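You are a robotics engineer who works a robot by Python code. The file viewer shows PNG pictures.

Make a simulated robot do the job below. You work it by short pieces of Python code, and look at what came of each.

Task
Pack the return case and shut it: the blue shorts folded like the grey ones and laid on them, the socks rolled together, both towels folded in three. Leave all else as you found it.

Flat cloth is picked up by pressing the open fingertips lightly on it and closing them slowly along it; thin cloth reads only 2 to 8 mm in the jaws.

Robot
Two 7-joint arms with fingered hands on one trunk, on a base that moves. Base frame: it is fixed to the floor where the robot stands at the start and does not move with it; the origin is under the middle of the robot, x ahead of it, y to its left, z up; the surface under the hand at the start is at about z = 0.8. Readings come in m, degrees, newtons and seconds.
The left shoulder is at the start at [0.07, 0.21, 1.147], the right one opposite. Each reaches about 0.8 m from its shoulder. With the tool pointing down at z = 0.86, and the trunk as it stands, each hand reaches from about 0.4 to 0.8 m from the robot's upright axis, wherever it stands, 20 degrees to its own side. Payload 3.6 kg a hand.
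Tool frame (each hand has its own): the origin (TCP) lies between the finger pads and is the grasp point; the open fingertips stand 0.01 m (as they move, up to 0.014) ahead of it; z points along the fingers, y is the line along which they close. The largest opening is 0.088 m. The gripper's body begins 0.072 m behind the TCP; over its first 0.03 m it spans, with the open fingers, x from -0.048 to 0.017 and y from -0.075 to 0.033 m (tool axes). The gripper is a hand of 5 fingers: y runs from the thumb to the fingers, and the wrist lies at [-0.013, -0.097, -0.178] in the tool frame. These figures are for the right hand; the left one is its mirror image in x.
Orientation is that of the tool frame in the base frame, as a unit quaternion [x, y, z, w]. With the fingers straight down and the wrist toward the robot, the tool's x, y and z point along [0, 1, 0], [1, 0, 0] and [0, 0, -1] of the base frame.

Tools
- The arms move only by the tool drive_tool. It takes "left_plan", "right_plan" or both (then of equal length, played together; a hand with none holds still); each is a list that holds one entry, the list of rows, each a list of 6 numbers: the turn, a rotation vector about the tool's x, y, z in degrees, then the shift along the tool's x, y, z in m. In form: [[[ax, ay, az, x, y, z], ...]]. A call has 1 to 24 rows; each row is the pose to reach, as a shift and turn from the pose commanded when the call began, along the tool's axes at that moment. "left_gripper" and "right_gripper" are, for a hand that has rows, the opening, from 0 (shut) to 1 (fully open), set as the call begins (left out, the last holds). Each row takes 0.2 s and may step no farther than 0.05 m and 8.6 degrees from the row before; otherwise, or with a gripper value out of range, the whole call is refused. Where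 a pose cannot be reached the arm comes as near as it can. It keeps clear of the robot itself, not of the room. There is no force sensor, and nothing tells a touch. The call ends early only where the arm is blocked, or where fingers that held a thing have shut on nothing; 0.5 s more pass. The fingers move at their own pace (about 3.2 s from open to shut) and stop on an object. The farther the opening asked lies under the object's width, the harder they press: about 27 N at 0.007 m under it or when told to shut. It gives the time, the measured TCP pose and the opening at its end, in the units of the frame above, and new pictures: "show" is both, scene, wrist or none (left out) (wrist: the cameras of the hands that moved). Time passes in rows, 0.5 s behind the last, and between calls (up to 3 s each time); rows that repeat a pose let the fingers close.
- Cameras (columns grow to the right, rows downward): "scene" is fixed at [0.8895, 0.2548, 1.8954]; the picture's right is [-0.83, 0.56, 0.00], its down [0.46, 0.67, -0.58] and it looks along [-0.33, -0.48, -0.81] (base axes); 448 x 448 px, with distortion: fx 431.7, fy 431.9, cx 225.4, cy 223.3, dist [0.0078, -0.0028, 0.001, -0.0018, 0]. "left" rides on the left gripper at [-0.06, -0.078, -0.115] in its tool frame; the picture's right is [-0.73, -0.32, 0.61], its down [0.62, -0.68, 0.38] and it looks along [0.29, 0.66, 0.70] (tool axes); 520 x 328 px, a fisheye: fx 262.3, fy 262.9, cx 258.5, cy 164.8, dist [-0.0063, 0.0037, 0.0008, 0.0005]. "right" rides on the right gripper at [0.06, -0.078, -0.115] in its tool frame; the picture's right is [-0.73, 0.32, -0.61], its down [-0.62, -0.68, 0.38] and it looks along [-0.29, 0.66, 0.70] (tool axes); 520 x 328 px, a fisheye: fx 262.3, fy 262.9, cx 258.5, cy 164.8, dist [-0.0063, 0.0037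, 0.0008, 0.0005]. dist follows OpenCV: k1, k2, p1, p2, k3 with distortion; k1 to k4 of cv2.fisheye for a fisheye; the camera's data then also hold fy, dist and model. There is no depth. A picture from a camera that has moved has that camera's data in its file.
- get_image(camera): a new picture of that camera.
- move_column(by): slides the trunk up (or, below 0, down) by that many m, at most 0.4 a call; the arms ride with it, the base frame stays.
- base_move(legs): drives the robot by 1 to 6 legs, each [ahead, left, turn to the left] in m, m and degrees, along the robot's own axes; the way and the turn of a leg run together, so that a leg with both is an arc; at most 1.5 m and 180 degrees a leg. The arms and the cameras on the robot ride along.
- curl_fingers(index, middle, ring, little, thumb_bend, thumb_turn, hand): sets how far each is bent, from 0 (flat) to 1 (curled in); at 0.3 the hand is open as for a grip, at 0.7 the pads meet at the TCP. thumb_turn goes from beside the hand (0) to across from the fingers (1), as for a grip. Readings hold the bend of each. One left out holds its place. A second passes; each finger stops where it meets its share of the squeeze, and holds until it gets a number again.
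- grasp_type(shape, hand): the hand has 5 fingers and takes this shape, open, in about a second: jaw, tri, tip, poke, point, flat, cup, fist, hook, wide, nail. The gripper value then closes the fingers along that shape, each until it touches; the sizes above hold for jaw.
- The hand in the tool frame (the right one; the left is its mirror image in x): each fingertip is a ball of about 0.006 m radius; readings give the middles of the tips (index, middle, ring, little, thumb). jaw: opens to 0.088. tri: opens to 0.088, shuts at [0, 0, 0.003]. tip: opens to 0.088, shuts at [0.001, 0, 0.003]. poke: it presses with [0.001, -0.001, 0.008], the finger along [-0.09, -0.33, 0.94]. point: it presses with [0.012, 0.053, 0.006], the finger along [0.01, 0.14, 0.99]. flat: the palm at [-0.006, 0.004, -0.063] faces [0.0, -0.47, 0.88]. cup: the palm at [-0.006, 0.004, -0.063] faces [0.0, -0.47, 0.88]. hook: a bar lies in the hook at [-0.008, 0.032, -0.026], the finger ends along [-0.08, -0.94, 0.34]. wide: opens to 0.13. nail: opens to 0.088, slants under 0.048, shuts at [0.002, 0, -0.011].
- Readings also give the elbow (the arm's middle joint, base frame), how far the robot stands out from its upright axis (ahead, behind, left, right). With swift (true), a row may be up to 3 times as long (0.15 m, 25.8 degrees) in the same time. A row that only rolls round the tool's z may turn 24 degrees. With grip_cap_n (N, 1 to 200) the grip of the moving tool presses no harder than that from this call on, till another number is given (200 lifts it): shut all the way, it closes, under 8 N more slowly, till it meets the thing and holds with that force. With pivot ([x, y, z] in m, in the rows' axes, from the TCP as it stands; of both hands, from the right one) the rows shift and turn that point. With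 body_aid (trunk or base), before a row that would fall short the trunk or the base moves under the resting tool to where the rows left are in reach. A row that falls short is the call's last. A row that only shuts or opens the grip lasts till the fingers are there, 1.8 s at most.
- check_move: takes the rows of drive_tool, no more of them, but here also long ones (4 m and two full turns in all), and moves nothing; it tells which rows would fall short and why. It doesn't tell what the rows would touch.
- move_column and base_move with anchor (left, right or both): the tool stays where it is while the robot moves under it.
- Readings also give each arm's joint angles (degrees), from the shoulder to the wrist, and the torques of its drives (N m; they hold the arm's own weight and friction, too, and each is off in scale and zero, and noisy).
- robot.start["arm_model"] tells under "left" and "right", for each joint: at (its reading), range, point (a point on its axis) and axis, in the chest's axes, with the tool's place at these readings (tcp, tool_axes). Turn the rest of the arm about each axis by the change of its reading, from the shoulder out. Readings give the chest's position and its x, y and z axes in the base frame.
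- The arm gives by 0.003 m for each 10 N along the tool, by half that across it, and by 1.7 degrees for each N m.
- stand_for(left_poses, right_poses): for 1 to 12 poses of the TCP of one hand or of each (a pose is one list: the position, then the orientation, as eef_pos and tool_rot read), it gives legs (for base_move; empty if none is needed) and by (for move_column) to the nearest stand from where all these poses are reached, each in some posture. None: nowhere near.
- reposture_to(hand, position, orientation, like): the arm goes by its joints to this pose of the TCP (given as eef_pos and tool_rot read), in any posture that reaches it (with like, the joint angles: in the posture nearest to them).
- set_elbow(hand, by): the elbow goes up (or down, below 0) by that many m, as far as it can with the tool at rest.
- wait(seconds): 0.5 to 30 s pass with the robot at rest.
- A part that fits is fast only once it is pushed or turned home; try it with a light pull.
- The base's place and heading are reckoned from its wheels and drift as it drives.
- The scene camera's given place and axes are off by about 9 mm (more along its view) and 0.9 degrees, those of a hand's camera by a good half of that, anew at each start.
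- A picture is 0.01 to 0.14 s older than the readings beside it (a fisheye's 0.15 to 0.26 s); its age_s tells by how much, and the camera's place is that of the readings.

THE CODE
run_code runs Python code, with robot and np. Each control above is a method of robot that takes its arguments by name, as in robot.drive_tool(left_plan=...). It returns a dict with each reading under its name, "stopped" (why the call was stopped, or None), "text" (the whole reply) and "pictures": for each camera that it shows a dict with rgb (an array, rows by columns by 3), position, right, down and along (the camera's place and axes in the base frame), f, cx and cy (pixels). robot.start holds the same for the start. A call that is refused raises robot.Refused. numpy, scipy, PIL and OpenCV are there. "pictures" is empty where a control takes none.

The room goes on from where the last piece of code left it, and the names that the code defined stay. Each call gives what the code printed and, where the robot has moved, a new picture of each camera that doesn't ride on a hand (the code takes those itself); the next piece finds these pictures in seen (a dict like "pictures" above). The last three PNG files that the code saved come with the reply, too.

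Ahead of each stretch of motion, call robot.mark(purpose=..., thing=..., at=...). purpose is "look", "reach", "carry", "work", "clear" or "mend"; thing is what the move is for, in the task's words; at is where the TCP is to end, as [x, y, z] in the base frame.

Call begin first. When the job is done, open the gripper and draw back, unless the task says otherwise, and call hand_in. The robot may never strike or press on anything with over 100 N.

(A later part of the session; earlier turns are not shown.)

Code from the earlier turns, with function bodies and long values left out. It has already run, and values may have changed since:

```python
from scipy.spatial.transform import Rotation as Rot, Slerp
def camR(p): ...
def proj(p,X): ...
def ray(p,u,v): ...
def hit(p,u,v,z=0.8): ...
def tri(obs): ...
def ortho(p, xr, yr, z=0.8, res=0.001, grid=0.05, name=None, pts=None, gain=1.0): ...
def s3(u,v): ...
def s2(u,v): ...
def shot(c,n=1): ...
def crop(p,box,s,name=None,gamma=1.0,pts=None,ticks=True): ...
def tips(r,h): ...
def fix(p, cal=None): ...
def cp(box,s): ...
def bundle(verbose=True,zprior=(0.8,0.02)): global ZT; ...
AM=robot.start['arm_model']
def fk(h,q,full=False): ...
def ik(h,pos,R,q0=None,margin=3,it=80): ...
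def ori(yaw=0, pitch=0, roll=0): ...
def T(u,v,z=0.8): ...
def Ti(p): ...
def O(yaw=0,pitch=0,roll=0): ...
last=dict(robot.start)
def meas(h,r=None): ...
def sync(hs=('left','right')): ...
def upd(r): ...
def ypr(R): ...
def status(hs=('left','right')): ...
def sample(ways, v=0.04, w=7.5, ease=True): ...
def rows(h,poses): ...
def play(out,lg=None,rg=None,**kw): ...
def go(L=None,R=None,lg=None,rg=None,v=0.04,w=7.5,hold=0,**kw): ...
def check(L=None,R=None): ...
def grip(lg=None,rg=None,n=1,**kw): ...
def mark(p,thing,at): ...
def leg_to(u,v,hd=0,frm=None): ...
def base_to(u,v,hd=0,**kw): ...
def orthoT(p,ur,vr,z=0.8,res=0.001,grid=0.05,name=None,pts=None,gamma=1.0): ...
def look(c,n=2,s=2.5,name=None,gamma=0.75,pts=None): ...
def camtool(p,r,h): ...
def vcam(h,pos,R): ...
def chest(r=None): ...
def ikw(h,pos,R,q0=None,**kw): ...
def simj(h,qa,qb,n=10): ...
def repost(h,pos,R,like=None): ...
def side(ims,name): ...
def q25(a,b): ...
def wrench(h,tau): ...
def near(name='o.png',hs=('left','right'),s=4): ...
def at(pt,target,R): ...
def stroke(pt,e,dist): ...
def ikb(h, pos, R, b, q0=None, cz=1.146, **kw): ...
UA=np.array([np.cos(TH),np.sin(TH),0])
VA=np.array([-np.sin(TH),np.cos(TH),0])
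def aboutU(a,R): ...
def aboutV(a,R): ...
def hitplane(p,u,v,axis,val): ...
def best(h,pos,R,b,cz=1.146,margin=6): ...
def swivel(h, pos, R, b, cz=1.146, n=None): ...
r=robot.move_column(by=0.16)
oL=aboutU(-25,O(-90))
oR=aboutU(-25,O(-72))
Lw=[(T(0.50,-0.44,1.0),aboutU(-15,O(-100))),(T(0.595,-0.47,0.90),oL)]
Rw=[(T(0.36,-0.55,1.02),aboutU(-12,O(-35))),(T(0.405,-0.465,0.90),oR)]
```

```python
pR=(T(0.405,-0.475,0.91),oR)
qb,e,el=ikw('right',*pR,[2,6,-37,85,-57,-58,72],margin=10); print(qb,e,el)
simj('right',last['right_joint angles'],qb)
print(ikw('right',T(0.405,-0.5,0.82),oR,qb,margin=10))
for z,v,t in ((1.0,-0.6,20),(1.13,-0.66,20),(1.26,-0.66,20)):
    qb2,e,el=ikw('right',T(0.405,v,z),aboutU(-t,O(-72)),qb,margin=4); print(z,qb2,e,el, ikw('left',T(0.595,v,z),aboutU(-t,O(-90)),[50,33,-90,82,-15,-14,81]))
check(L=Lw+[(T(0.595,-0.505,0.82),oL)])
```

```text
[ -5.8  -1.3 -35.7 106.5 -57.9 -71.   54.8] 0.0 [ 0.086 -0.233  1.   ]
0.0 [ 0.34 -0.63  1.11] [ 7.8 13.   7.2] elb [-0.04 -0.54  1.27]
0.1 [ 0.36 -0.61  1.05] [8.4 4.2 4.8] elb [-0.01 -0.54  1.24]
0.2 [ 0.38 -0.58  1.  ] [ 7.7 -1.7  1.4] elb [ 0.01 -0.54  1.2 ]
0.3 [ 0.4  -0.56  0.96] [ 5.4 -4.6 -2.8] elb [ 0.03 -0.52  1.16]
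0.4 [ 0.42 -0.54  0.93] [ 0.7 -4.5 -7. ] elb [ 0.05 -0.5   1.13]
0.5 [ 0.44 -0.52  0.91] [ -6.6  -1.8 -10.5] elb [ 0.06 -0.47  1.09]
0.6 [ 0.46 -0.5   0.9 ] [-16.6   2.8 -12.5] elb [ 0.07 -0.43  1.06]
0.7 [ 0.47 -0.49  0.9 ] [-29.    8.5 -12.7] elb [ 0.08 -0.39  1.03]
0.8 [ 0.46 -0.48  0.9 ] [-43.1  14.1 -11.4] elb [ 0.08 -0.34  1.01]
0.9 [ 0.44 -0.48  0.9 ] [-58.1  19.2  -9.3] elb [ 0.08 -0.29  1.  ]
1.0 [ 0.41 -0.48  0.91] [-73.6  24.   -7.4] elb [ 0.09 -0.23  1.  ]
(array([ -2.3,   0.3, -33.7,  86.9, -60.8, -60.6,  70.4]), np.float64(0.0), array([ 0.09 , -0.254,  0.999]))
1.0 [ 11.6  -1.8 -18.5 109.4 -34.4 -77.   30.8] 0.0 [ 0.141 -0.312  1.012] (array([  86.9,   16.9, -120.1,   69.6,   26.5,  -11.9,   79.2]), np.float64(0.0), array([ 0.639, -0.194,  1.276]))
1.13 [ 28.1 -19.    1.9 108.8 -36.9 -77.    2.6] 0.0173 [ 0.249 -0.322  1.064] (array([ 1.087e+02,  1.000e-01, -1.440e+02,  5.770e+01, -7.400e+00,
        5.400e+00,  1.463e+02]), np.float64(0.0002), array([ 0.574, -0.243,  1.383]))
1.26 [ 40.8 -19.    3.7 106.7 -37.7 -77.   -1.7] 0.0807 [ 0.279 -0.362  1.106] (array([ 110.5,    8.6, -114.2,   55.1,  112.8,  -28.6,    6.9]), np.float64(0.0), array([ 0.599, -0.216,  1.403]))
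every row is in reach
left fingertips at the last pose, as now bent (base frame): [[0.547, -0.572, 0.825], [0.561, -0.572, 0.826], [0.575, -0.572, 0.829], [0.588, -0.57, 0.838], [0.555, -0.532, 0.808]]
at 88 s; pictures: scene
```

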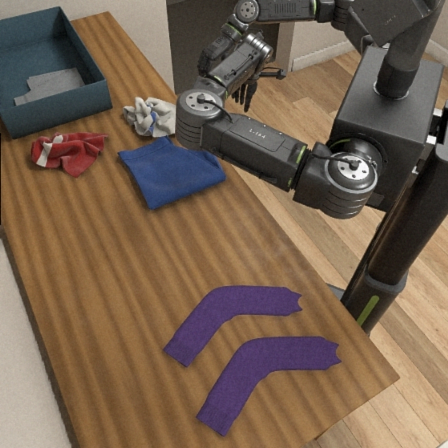

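```python
mark('reach','blue shorts',T(0.61,-0.475,0.90))
go(L=[(T(0.50,-0.45,1.02),aboutU(-10,O(-100))),(T(0.615,-0.475,0.905),oL)],lg=0.6)
mark('reach','blue shorts',pR[0])
r=repost('right',*pR,like=qb); status()
L5=look('left');S=shot('scene',4); R5=look('right')
side([orthoT(fix(L5),(0.3,0.7),(-0.8,-0.42),z=0.815,res=0.0006,gamma=0.7),orthoT(fix(R5),(0.3,0.7),(-0.8,-0.42),z=0.815,res=0.0006,gamma=0.7)],'o.png')
```

```text
left uvz [ 0.615  -0.4763  0.9044] ypr [-90.4  25.   -0.2] err mm [-0.  -1.3 -0.6] gap 0.0533 q [48.1, 39.2, -81.1, 85.6, 8.0, -13.3, 55.1] elb [0.653, -0.095, 1.139]
right uvz [ 0.4065 -0.4733  0.9108] ypr [-73.7  23.8  -7.6] err mm [1.5 1.7 0.8] gap 0.0307 q [-6.1, -1.8, -35.6, 106.8, -58.2, -71.1, 54.3] elb [0.069, -0.235, 1.0]
base [ 0.195 -0.062] -52.5 chest z 1.3069 t 95.2
at 95 s; pictures: scene, left.png, right.png, o.png
```

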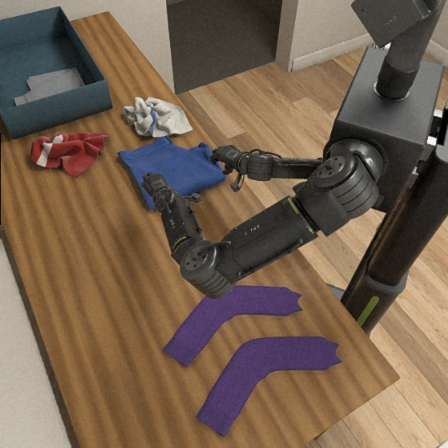

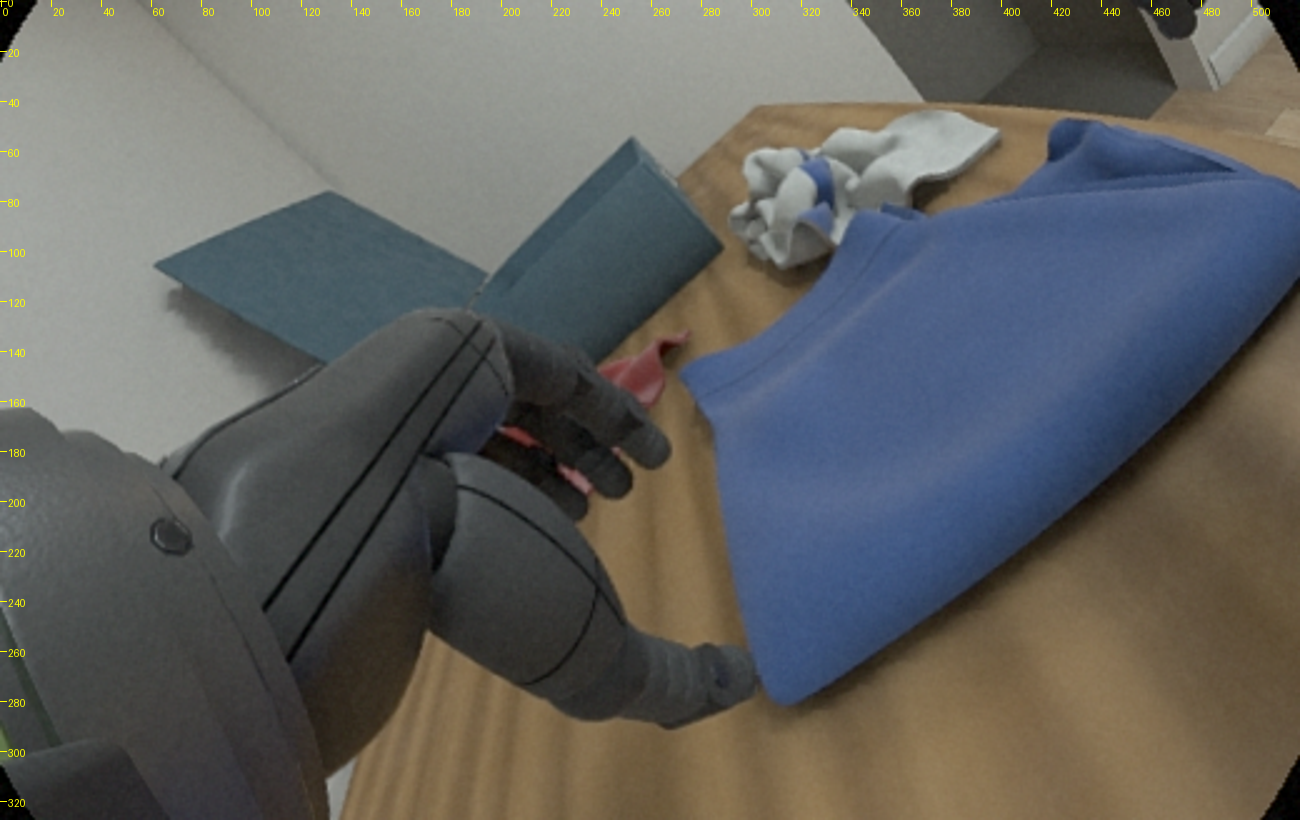

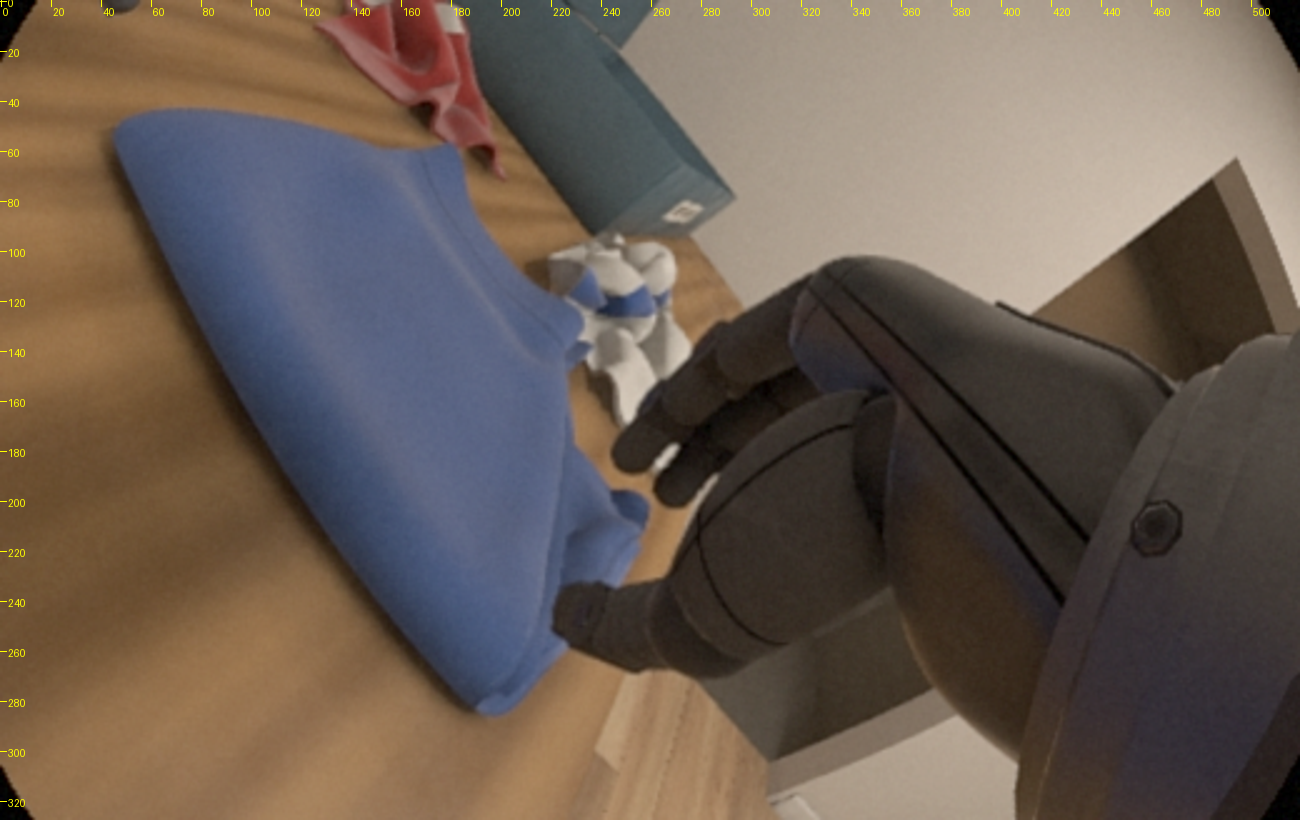

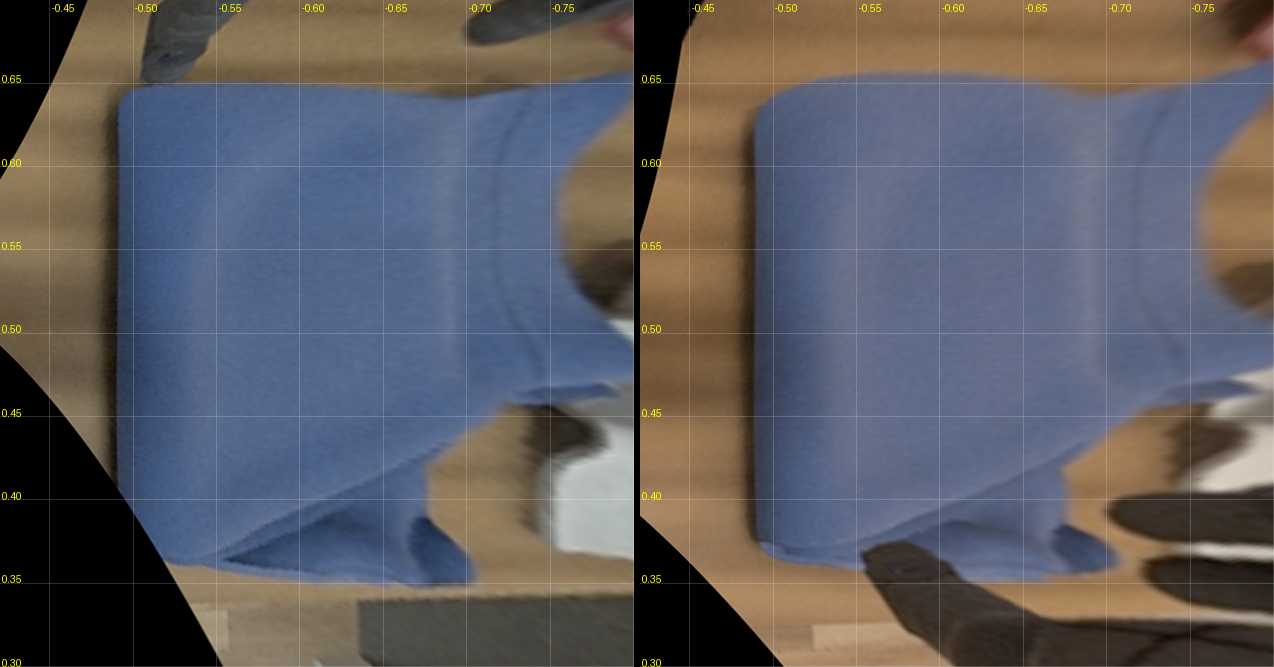

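```python
mark('reach','blue shorts',T(0.5,-0.507,0.82))
Lw=[(T(0.607,-0.497,0.86),oL),(T(0.605,-0.508,0.8245),oL)];Rw=[(T(0.41,-0.495,0.86),oR),(T(0.41,-0.506,0.8245),oR)]
go(L=Lw,R=Rw,lg=0.6,rg=0.6,v=[0.018,0.012]); status()
N=near('a.png')
mark('carry','blue shorts',T(0.5,-0.507,0.813))
zs=np.linspace(0.8245,0.8135,9)[1:].tolist()+[0.8135]*2
play({'left':[(T(0.605,-0.508,z),oL) for z in zs],'right':[(T(0.41,-0.506,z),oR) for z in zs]},0,0); status(); print(last['left_fingertips'],last['right_fingertips'])
N=near()
```

```text
left uvz [ 0.6042 -0.5091  0.8241] ypr [-90.3  24.9  -0.2] err mm [-0.8 -1.1 -0.4] gap 0.053 q [41.3, 23.9, -75.5, 60.7, 2.1, -2.1, 52.0] elb [0.594, -0.138, 1.092]
right uvz [ 0.41   -0.5057  0.8243] ypr [-73.7  23.7  -7.7] err mm [ 0.   0.3 -0.2] gap 0.0521 q [0.2, 2.2, -36.4, 87.0, -57.7, -63.4, 70.7] elb [0.07, -0.275, 1.0]
base [ 0.195 -0.062] -52.5 chest z 1.3065 t 98.0
left uvz [ 0.603  -0.5102  0.8176] ypr [-90.   25.3  -0.3] err mm [-2.  -2.2  4.1] gap 0.0028 q [40.2, 22.2, -73.7, 57.7, 1.3, -0.5, 51.2] elb [0.586, -0.141, 1.087]
right uvz [ 0.4097 -0.506   0.8167] ypr [-73.7  24.1  -7.5] err mm [-0.3  0.   3.2] gap 0.0031 q [0.6, 2.0, -36.5, 84.7, -58.8, -62.3, 72.8] elb [0.071, -0.276, 1.0]
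base [ 0.195 -0.063] -52.5 chest z 1.3066 t 100.6
[[-0.0037, 0.0047, 0.0037], [0.0102, 0.0061, 0.0044], [0.0236, 0.0017, 0.0019], [0.0361, 0.0004, -0.0101], [0.0002, -0.0148, 0.0033]] [[0.0082, 0.0058, 0.003], [-0.0103, 0.0055, 0.0033], [-0.023, 0.0007, 0.0012], [-0.0359, 0.0019, -0.0103], [0.0039, -0.0092, 0.0021]]
at 101 s; pictures: scene, a.png, o.png
```

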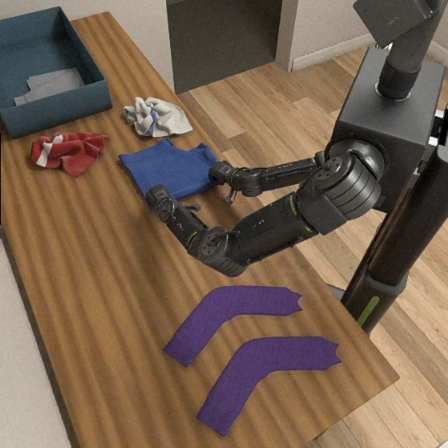

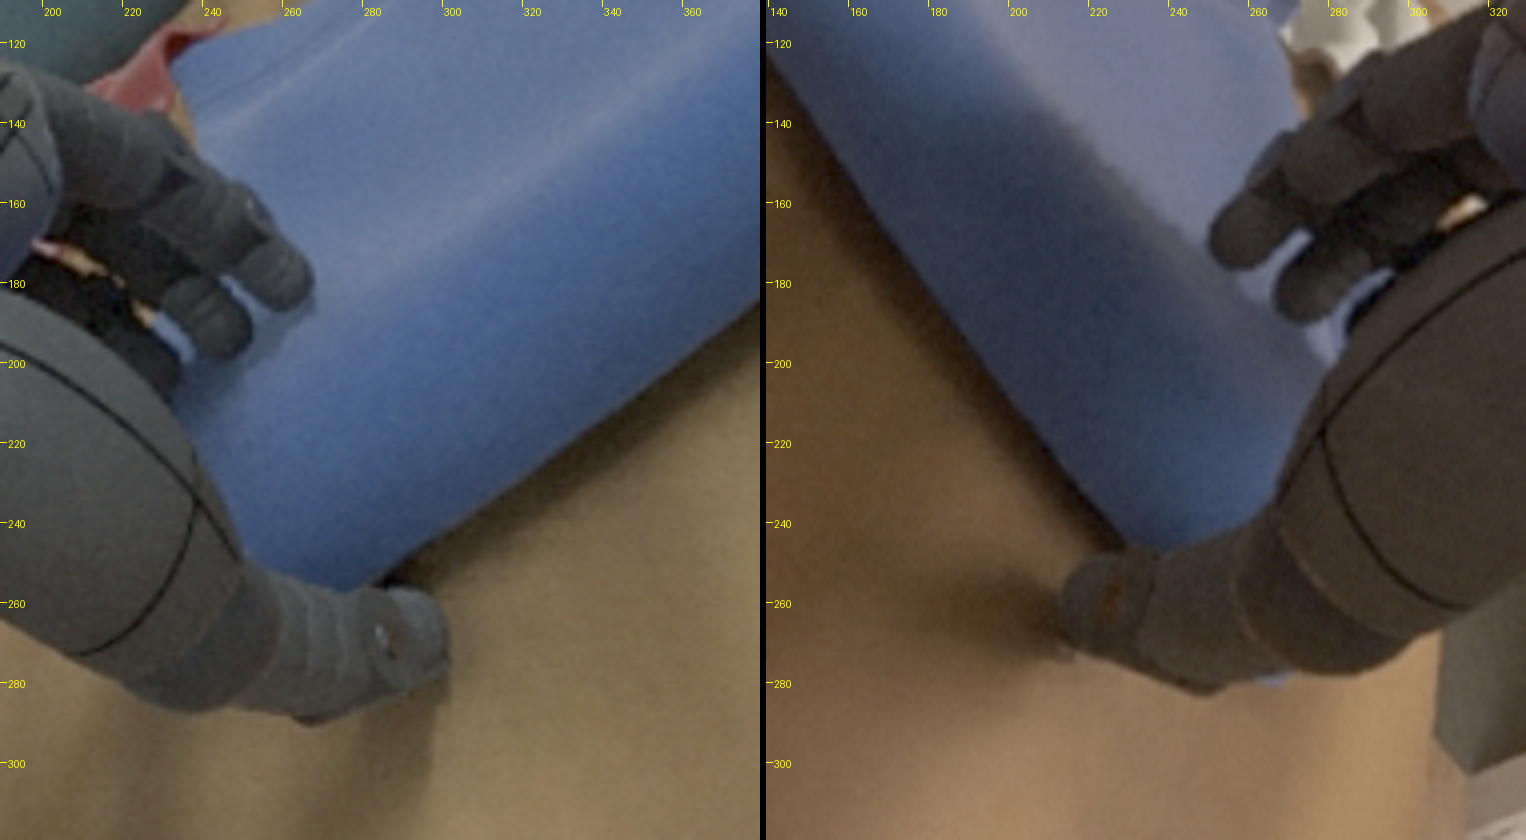

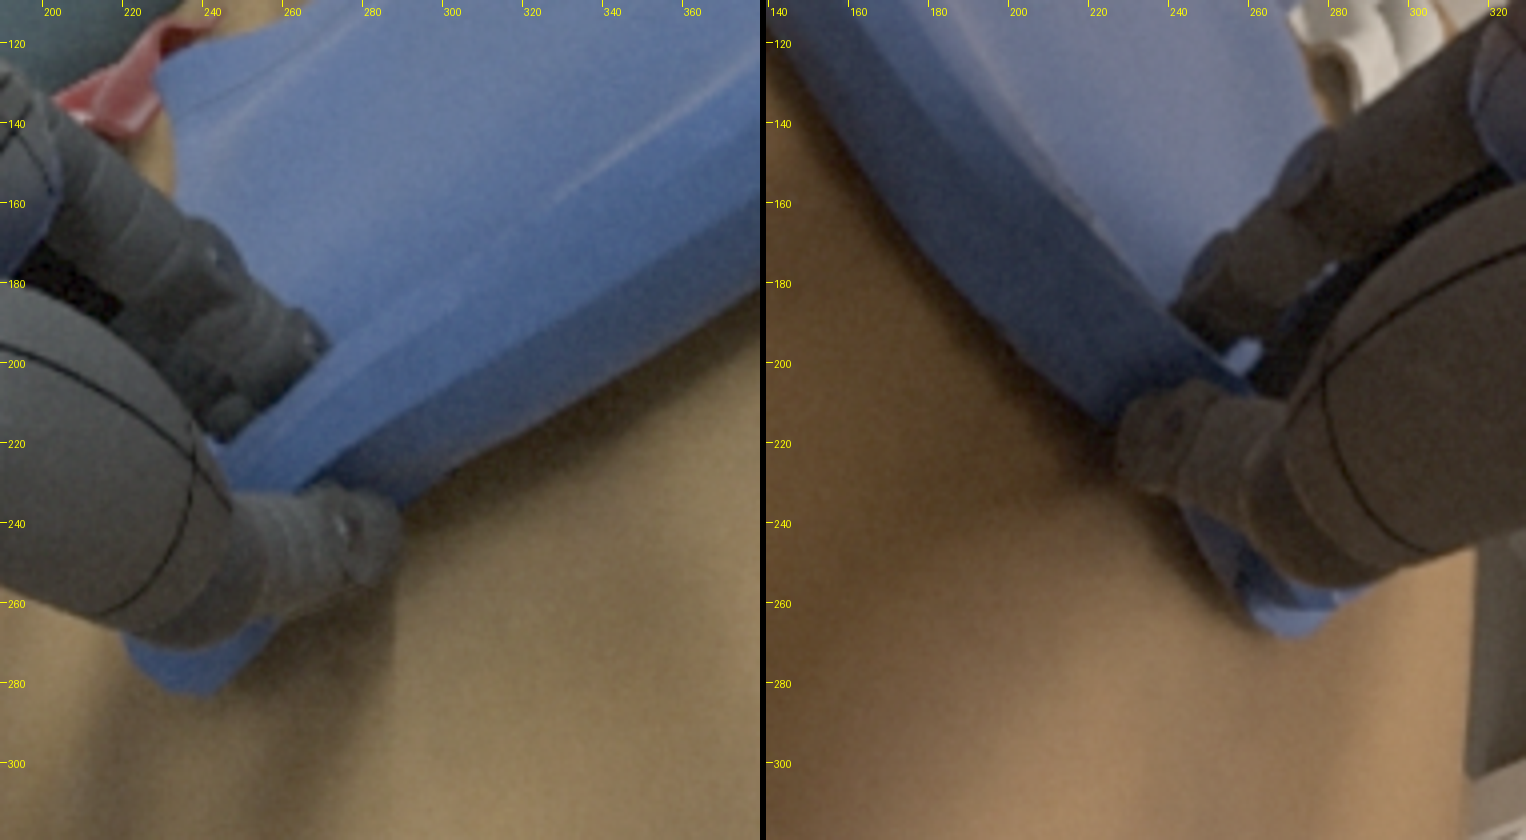

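```python
def Rz(a): return Rot.from_euler('z',a,degrees=True).as_matrix()
def pair(u,v,z,psi,tilt=25,half=0.0975):
    c=T(u,v,z); Z=Rz(psi)
    return (c+Z@(UA*half-VA*0.001),Z@aboutU(-tilt,O(-90))),(c-Z@(UA*half-VA*0.001),Z@aboutU(-tilt,O(-72)))
W=[pair(0.5075,-0.518,0.865,0),pair(0.5075,-0.57,0.97,0,20),pair(0.53,-0.60,1.10,15,15),pair(0.56,-0.56,1.25,37,20)]
check(L=[w[0] for w in W],R=[w[1] for w in W])
mark('carry','blue shorts',T(0.5075,-0.57,0.97))
go(L=[w[0] for w in W[:2]],R=[w[1] for w in W[:2]],v=[0.015,0.03]); status(); print(last['left_fingertips'],last['right_fingertips'])
L5=look('left');R5=look('right');S=shot('scene',3); crop(S,(100,80,260,250),6,'a.png',gamma=0.7)
```

```text
right hand would fall short: row 3, 4 (row 3: the arm would meet the robot's body; short by 0.054 m and 6.0 degrees; another posture of the arm reaches the last pose; with body_aid the robot looks for a place from which the rows are in reach)
left fingertips at the last pose, as now bent (base frame): [[0.596, -0.557, 1.247], [0.61, -0.548, 1.248], [0.618, -0.538, 1.249], [0.626, -0.528, 1.259], [0.591, -0.54, 1.242]]
right fingertips at the last pose, as now bent (base frame): [[0.442, -0.654, 1.248], [0.433, -0.662, 1.249], [0.417, -0.672, 1.252], [0.407, -0.677, 1.264], [0.43, -0.646, 1.245]]
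left uvz [ 0.6047 -0.5729  0.9699] ypr [-90.   20.1  -0. ] err mm [-0.3 -1.9 -0.1] gap 0.0 q [75.0, 24.6, -104.4, 73.7, 30.7, -16.2, 58.1] elb [0.642, -0.204, 1.225]
right uvz [ 0.4102 -0.5694  0.9704] ypr [-72.9  19.3  -6. ] err mm [ 0.2 -0.4  0.4] gap 0.0 q [9.0, 3.4, -27.2, 109.3, -36.0, -78.3, 41.3] elb [0.088, -0.322, 1.008]
base [ 0.195 -0.062] -52.5 chest z 1.3071 t 103.3
[[-0.0056, 0.0043, 0.0047], [0.0067, 0.0029, 0.0039], [0.0229, -0.001, 0.0001], [0.0357, 0.0, -0.0105], [-0.0008, -0.0135, 0.0028]] [[0.0051, 0.0061, 0.0035], [-0.0081, 0.002, 0.0042], [-0.0232, -0.0023, 0.0001], [-0.0358, -0.0003, -0.0108], [0.006, -0.0096, 0.0032]]
at 105 s; pictures: scene, left.png, right.png, a.png
```

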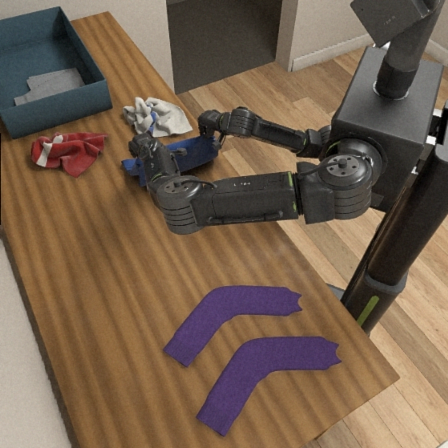

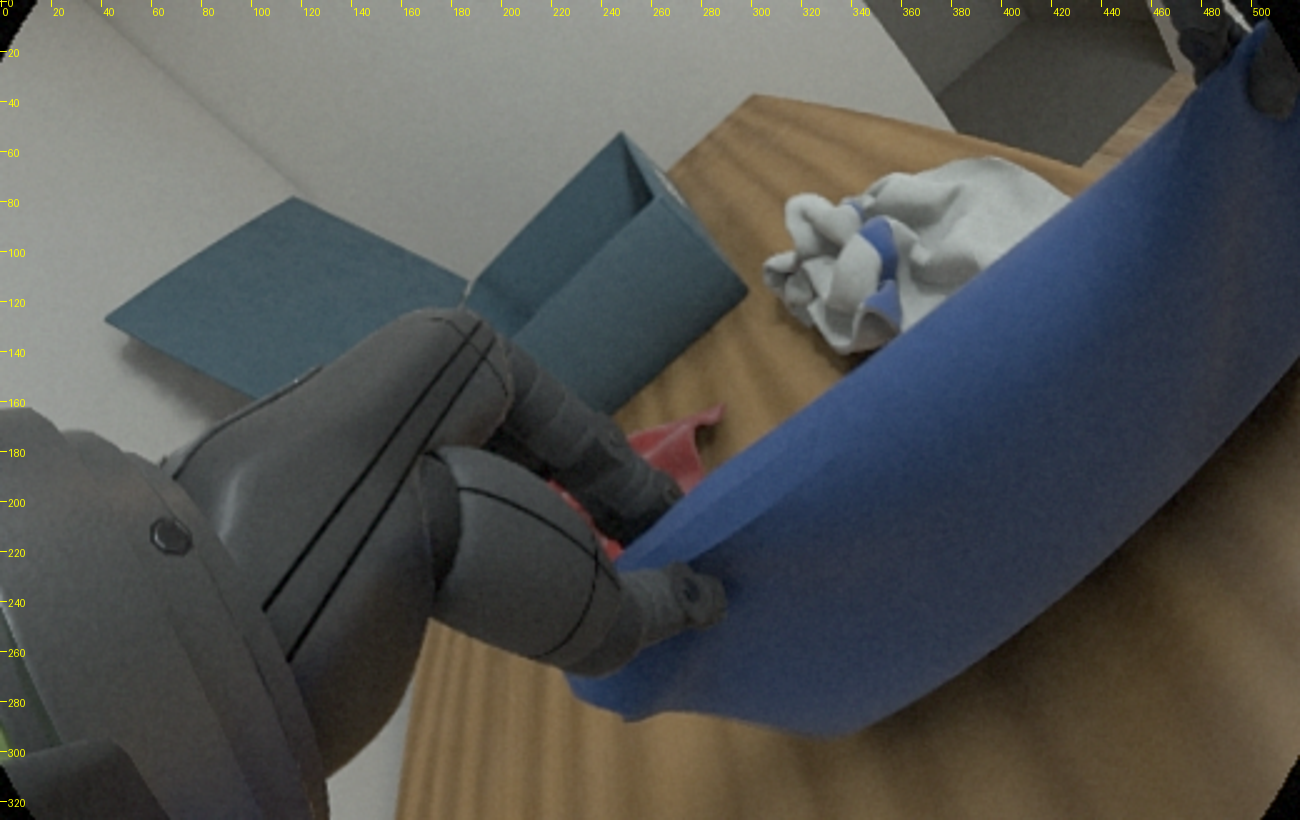

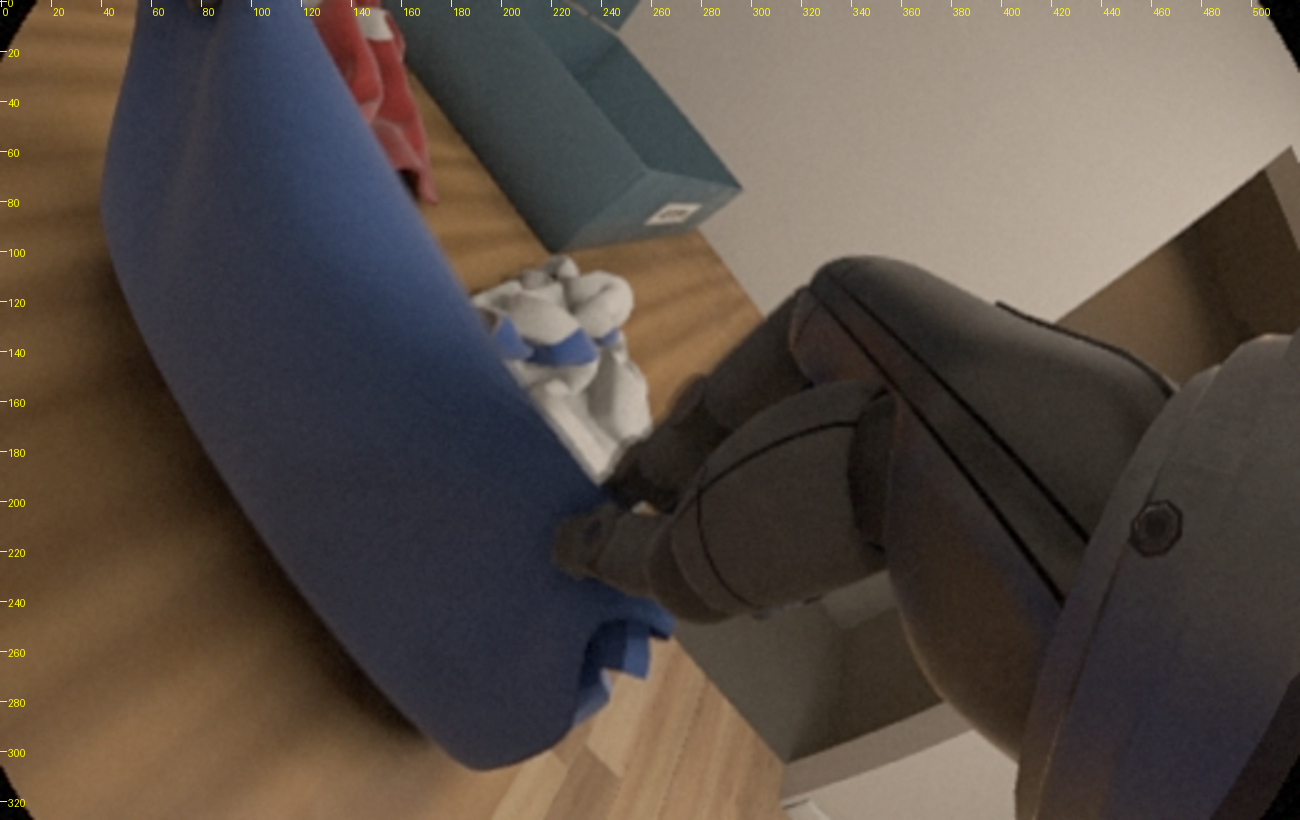

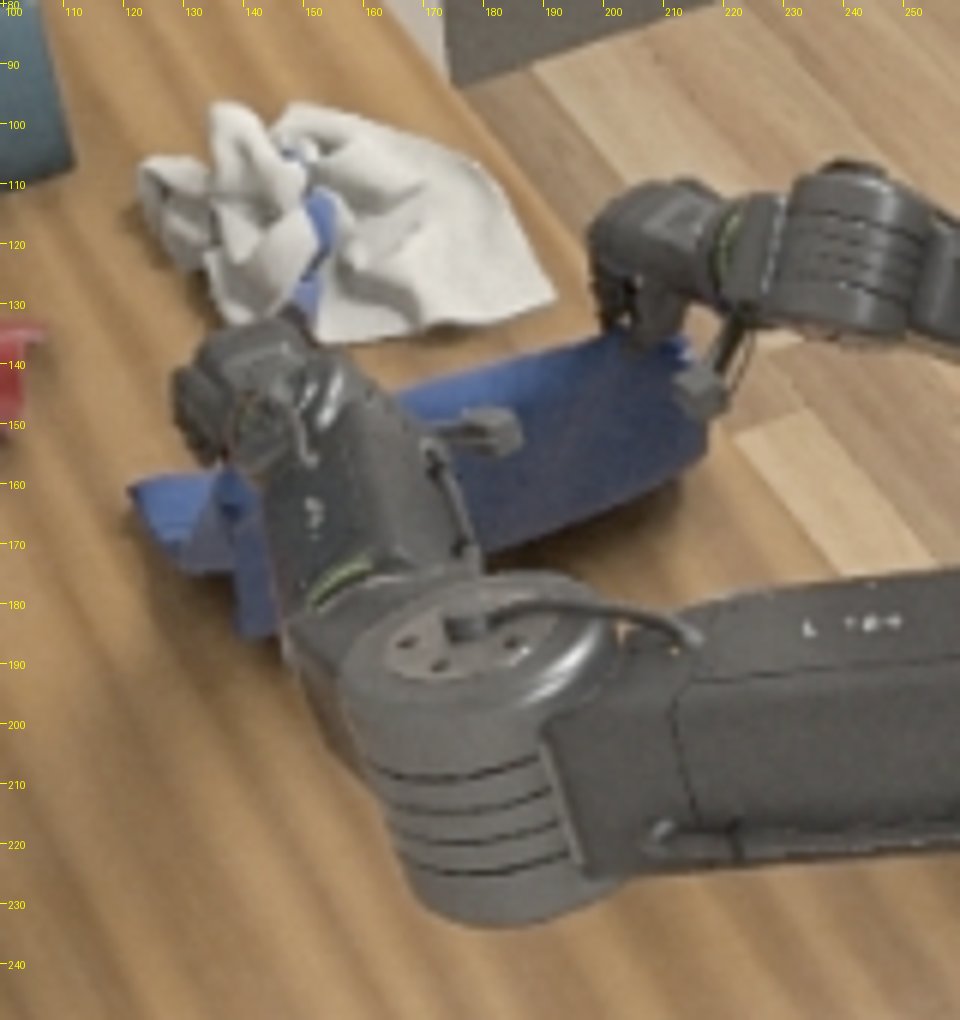

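```python
def chk(W):
    t=robot.check_move(left_plan=[rows('left',[w[0] for w in W])],right_plan=[rows('right',[w[1] for w in W])])['text']; print([l for l in t.split('\n') if 'fingertips' not in l])
chk([pair(0.52,-0.59,1.02,15,20),pair(0.53,-0.60,1.06,37,20),pair(0.53,-0.60,1.16,45,20)])
chk([pair(0.51,-0.61,1.02,15,25),pair(0.50,-0.63,1.06,37,28),pair(0.50,-0.63,1.16,45,30)])
chk([pair(0.51,-0.61,1.02,15,25),pair(0.50,-0.63,1.06,37,28),pair(0.50,-0.63,1.16,45,30),pair(0.50,-0.63,1.25,45,30)])
chk([pair(0.51,-0.61,1.01,20,25),pair(0.48,-0.63,1.04,45,25),pair(0.48,-0.63,1.16,55,25),pair(0.48,-0.63,1.25,55,25)])
```

```text
['every row is in reach']
['every row is in reach']
['every row is in reach']
['every row is in reach']
at 105 s; pictures: scene
```

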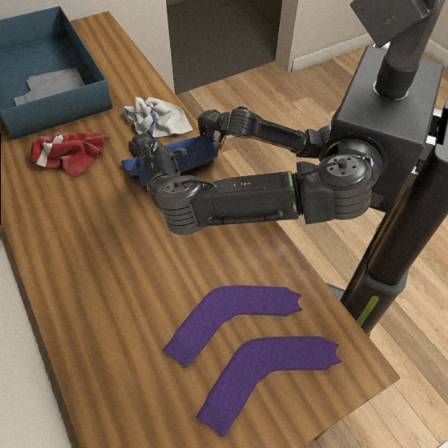

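```python
W=[pair(0.51,-0.605,1.03,14,25),pair(0.505,-0.62,1.09,30,27),pair(0.52,-0.595,1.18,37,28),pair(0.54,-0.565,1.265,37.5,28)]
t=robot.check_move(left_plan=[rows('left',[w[0] for w in W])],right_plan=[rows('right',[w[1] for w in W])])['text']; print(t[:200])
if t.startswith('every row'):
    mark('carry','blue shorts',T(0.54,-0.565,1.265))
    go(L=[w[0] for w in W],R=[w[1] for w in W],v=0.03,w=5); status()
    L5=look('left');R5=look('right');S=look('scene',3,3)
```

```text
every row is in reach
left fingertips at the last pose, as now bent (base frame): [[0.575, -0.56, 1.263], [0.584, -0.554, 1.262], [0.595, -0.54, 1.264], [0.604, -0.529, 1.273], [0.57, -0.545, 1.256]]

left uvz [ 0.6174 -0.5075  1.2647] ypr [-52.5  27.9  -0.2] err mm [-0.6 -1.1 -0.3] gap 0.0 q [103.8, 33.6, -93.3, 110.0, 37.8, -77.3, 84.0] elb [0.67, -0.168, 1.37]
right uvz [ 0.4626 -0.6245  1.2646] ypr [-36.4  26.8  -8.2] err mm [ 0.5 -0.9 -0.4] gap 0.0 q [63.0, 34.7, -40.8, 113.4, 32.4, -80.9, 30.9] elb [0.052, -0.549, 1.208]
base [ 0.195 -0.062] -52.5 chest z 1.3072 t 107.9
at 110 s; pictures: scene, left.png, right.png, scene.png
```

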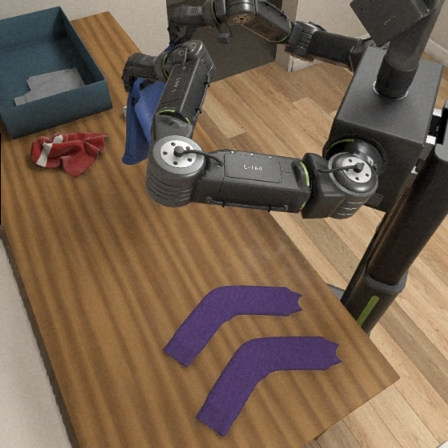

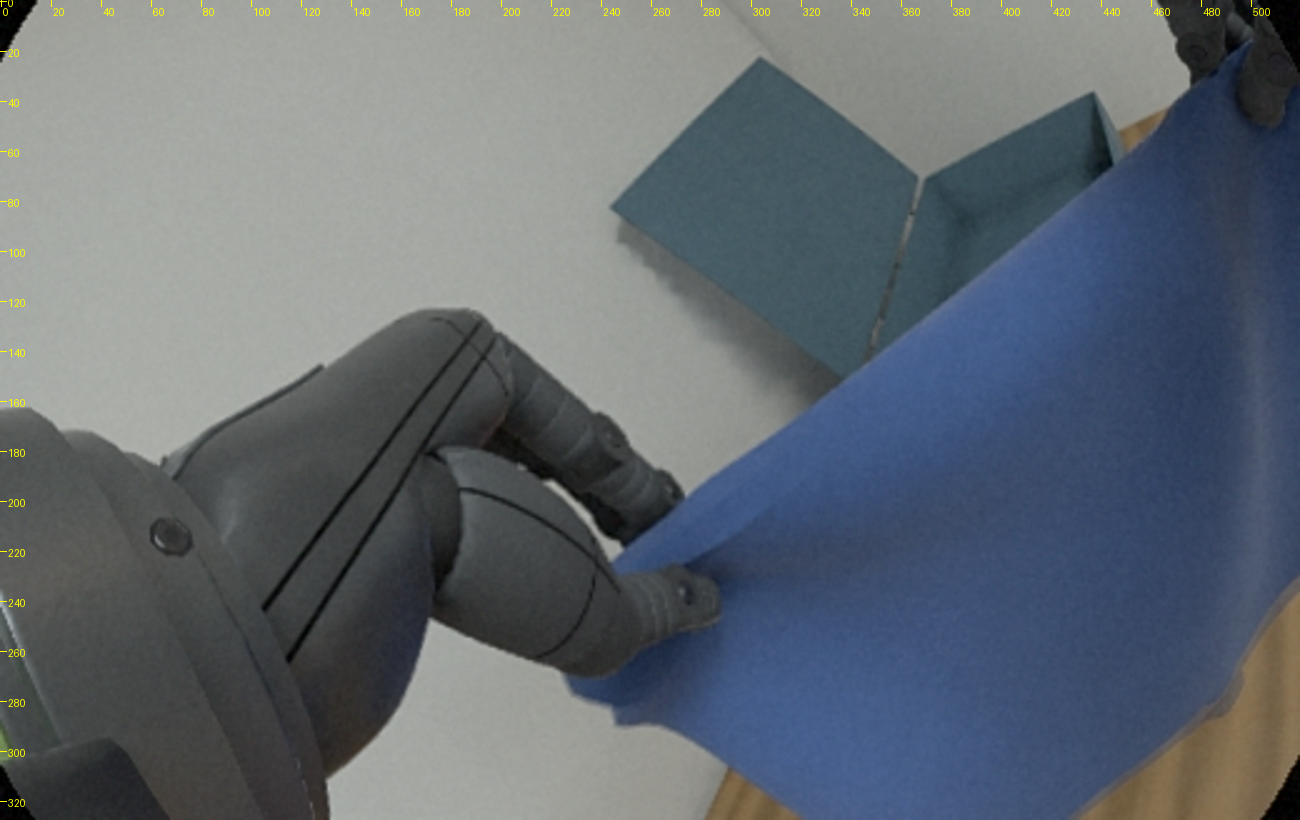

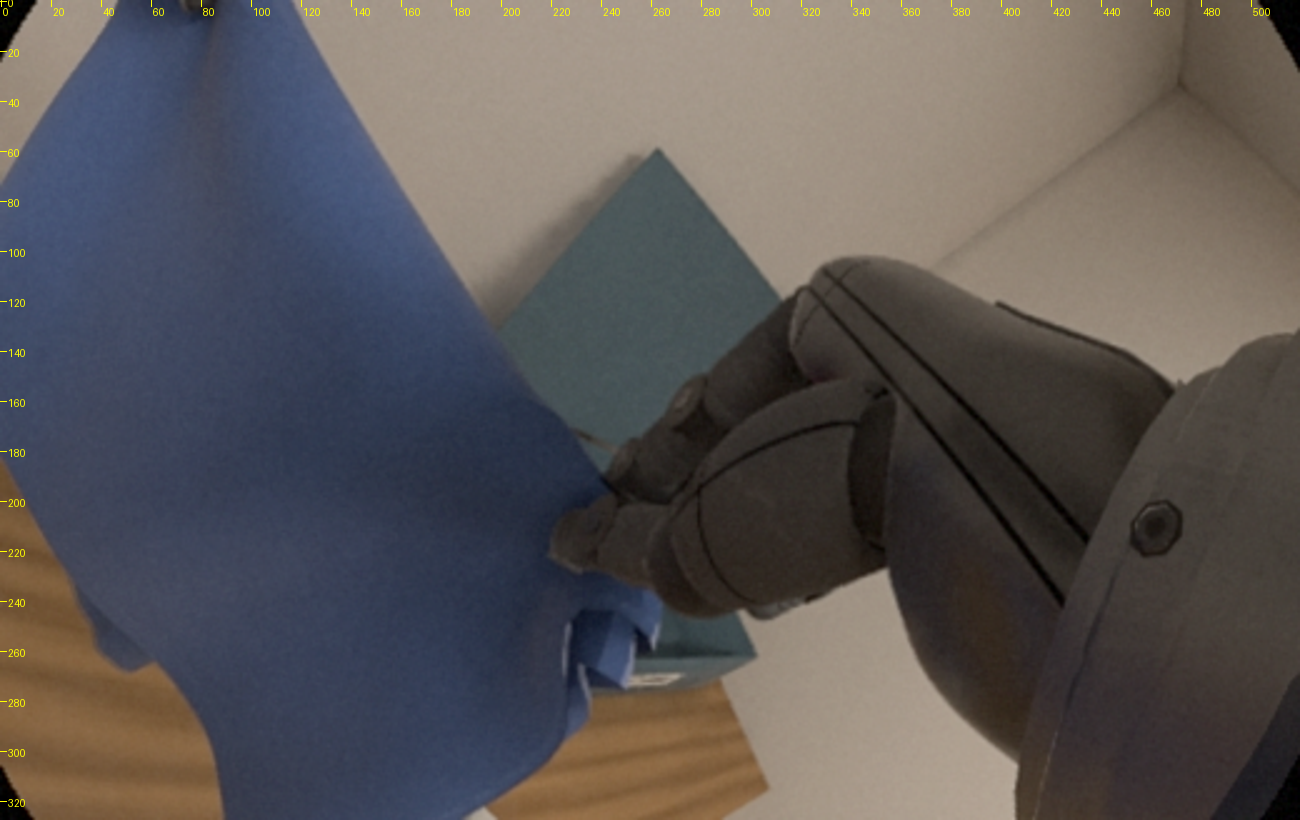

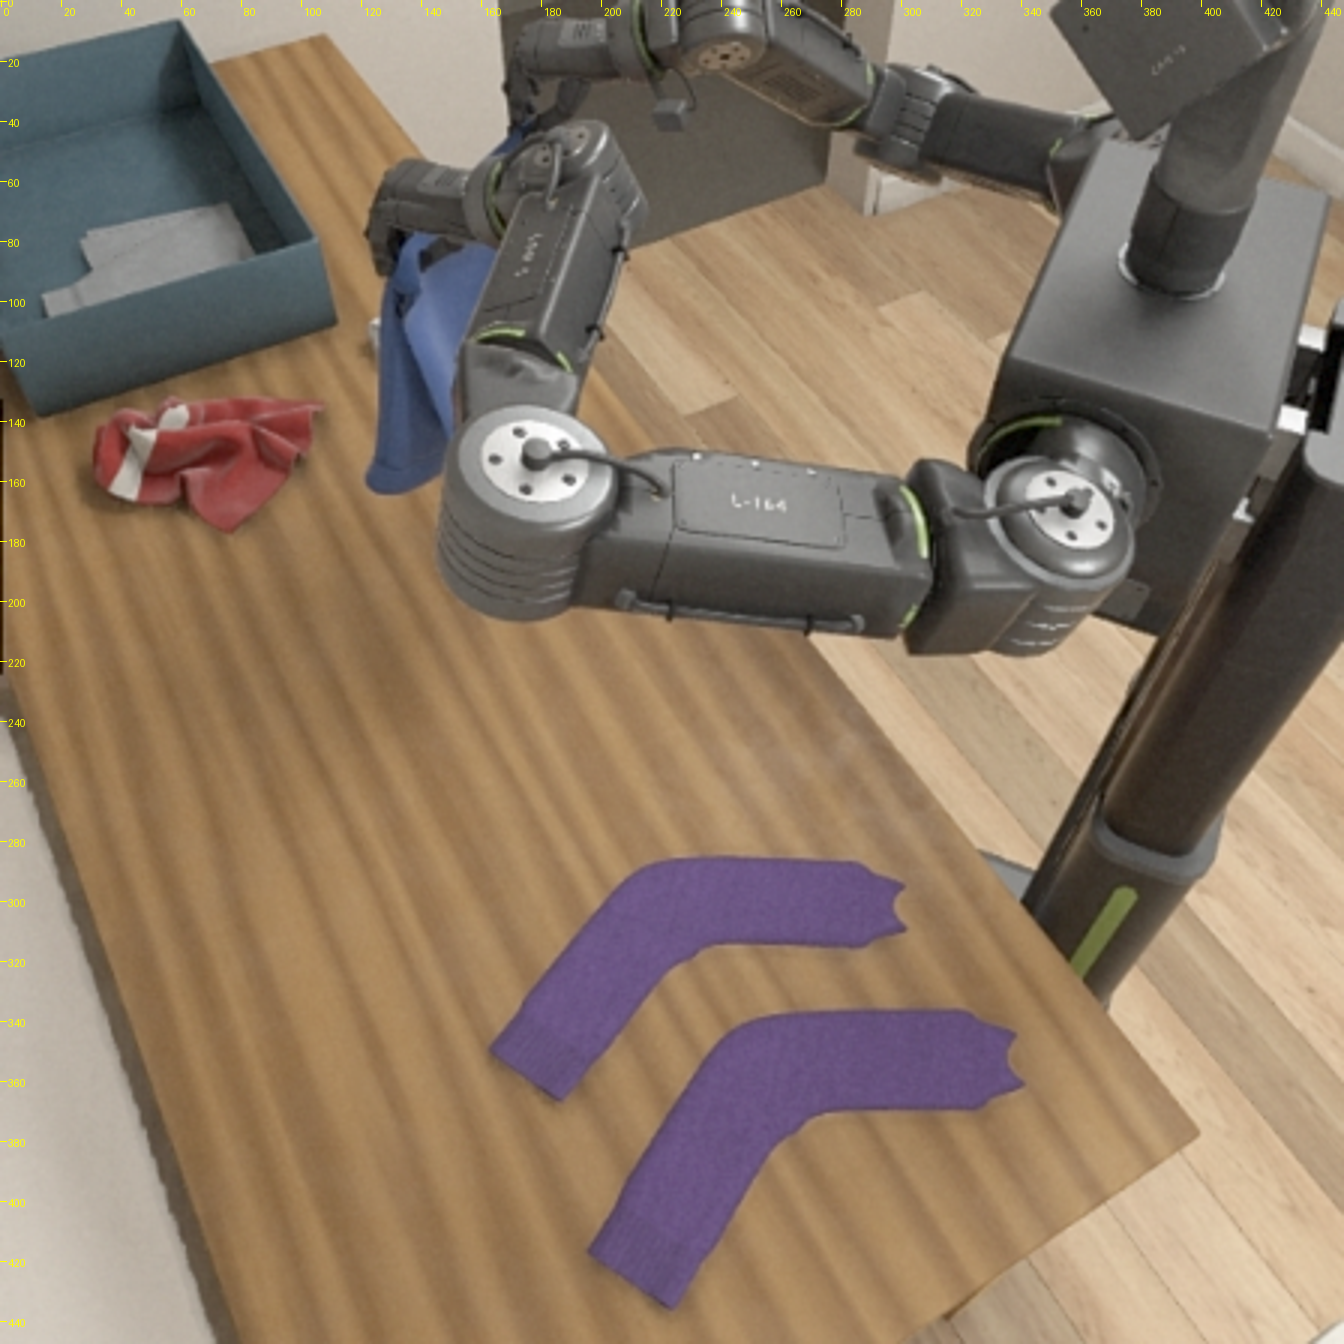

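```python
mark('carry','blue shorts',T(0.78,-1.215,1.265))
base_to(0.175,-1.18,0); status(); print(last['left_fingertips'],last['right_fingertips'])
L5=look('left');R5=look('right');S=shot('scene',3); crop(S,(0,0,200,150),6,'a.png',gamma=0.7)
```

```text
left uvz [ 0.7548 -1.1493  1.2648] ypr [-1.6 28.  -0.2] err mm [0. 0. 0.] gap 0.0 q [103.7, 33.5, -93.2, 110.0, 37.8, -77.3, 84.0] elb [0.425, -0.889, 1.37]
right uvz [ 0.7473 -1.343   1.2649] ypr [14.4 26.9 -8.2] err mm [0. 0. 0.] gap 0.0 q [62.9, 34.8, -40.7, 113.5, 32.5, -80.9, 31.0] elb [0.33, -1.608, 1.207]
base [ 0.144 -1.199] -1.3 chest z 1.3073 t 115.9
[[-0.0056, 0.0043, 0.0047], [0.0059, 0.004, 0.0036], [0.0229, -0.001, 0.0001], [0.0357, 0.0, -0.0105], [0.0021, -0.0128, 0.001]] [[0.0048, 0.0066, 0.0055], [-0.009, -0.0034, 0.0029], [-0.0232, -0.0023, 0.0001], [-0.0358, -0.0003, -0.0108], [0.0089, -0.0072, 0.0037]]
at 118 s; pictures: scene, left.png, right.png, a.png
```

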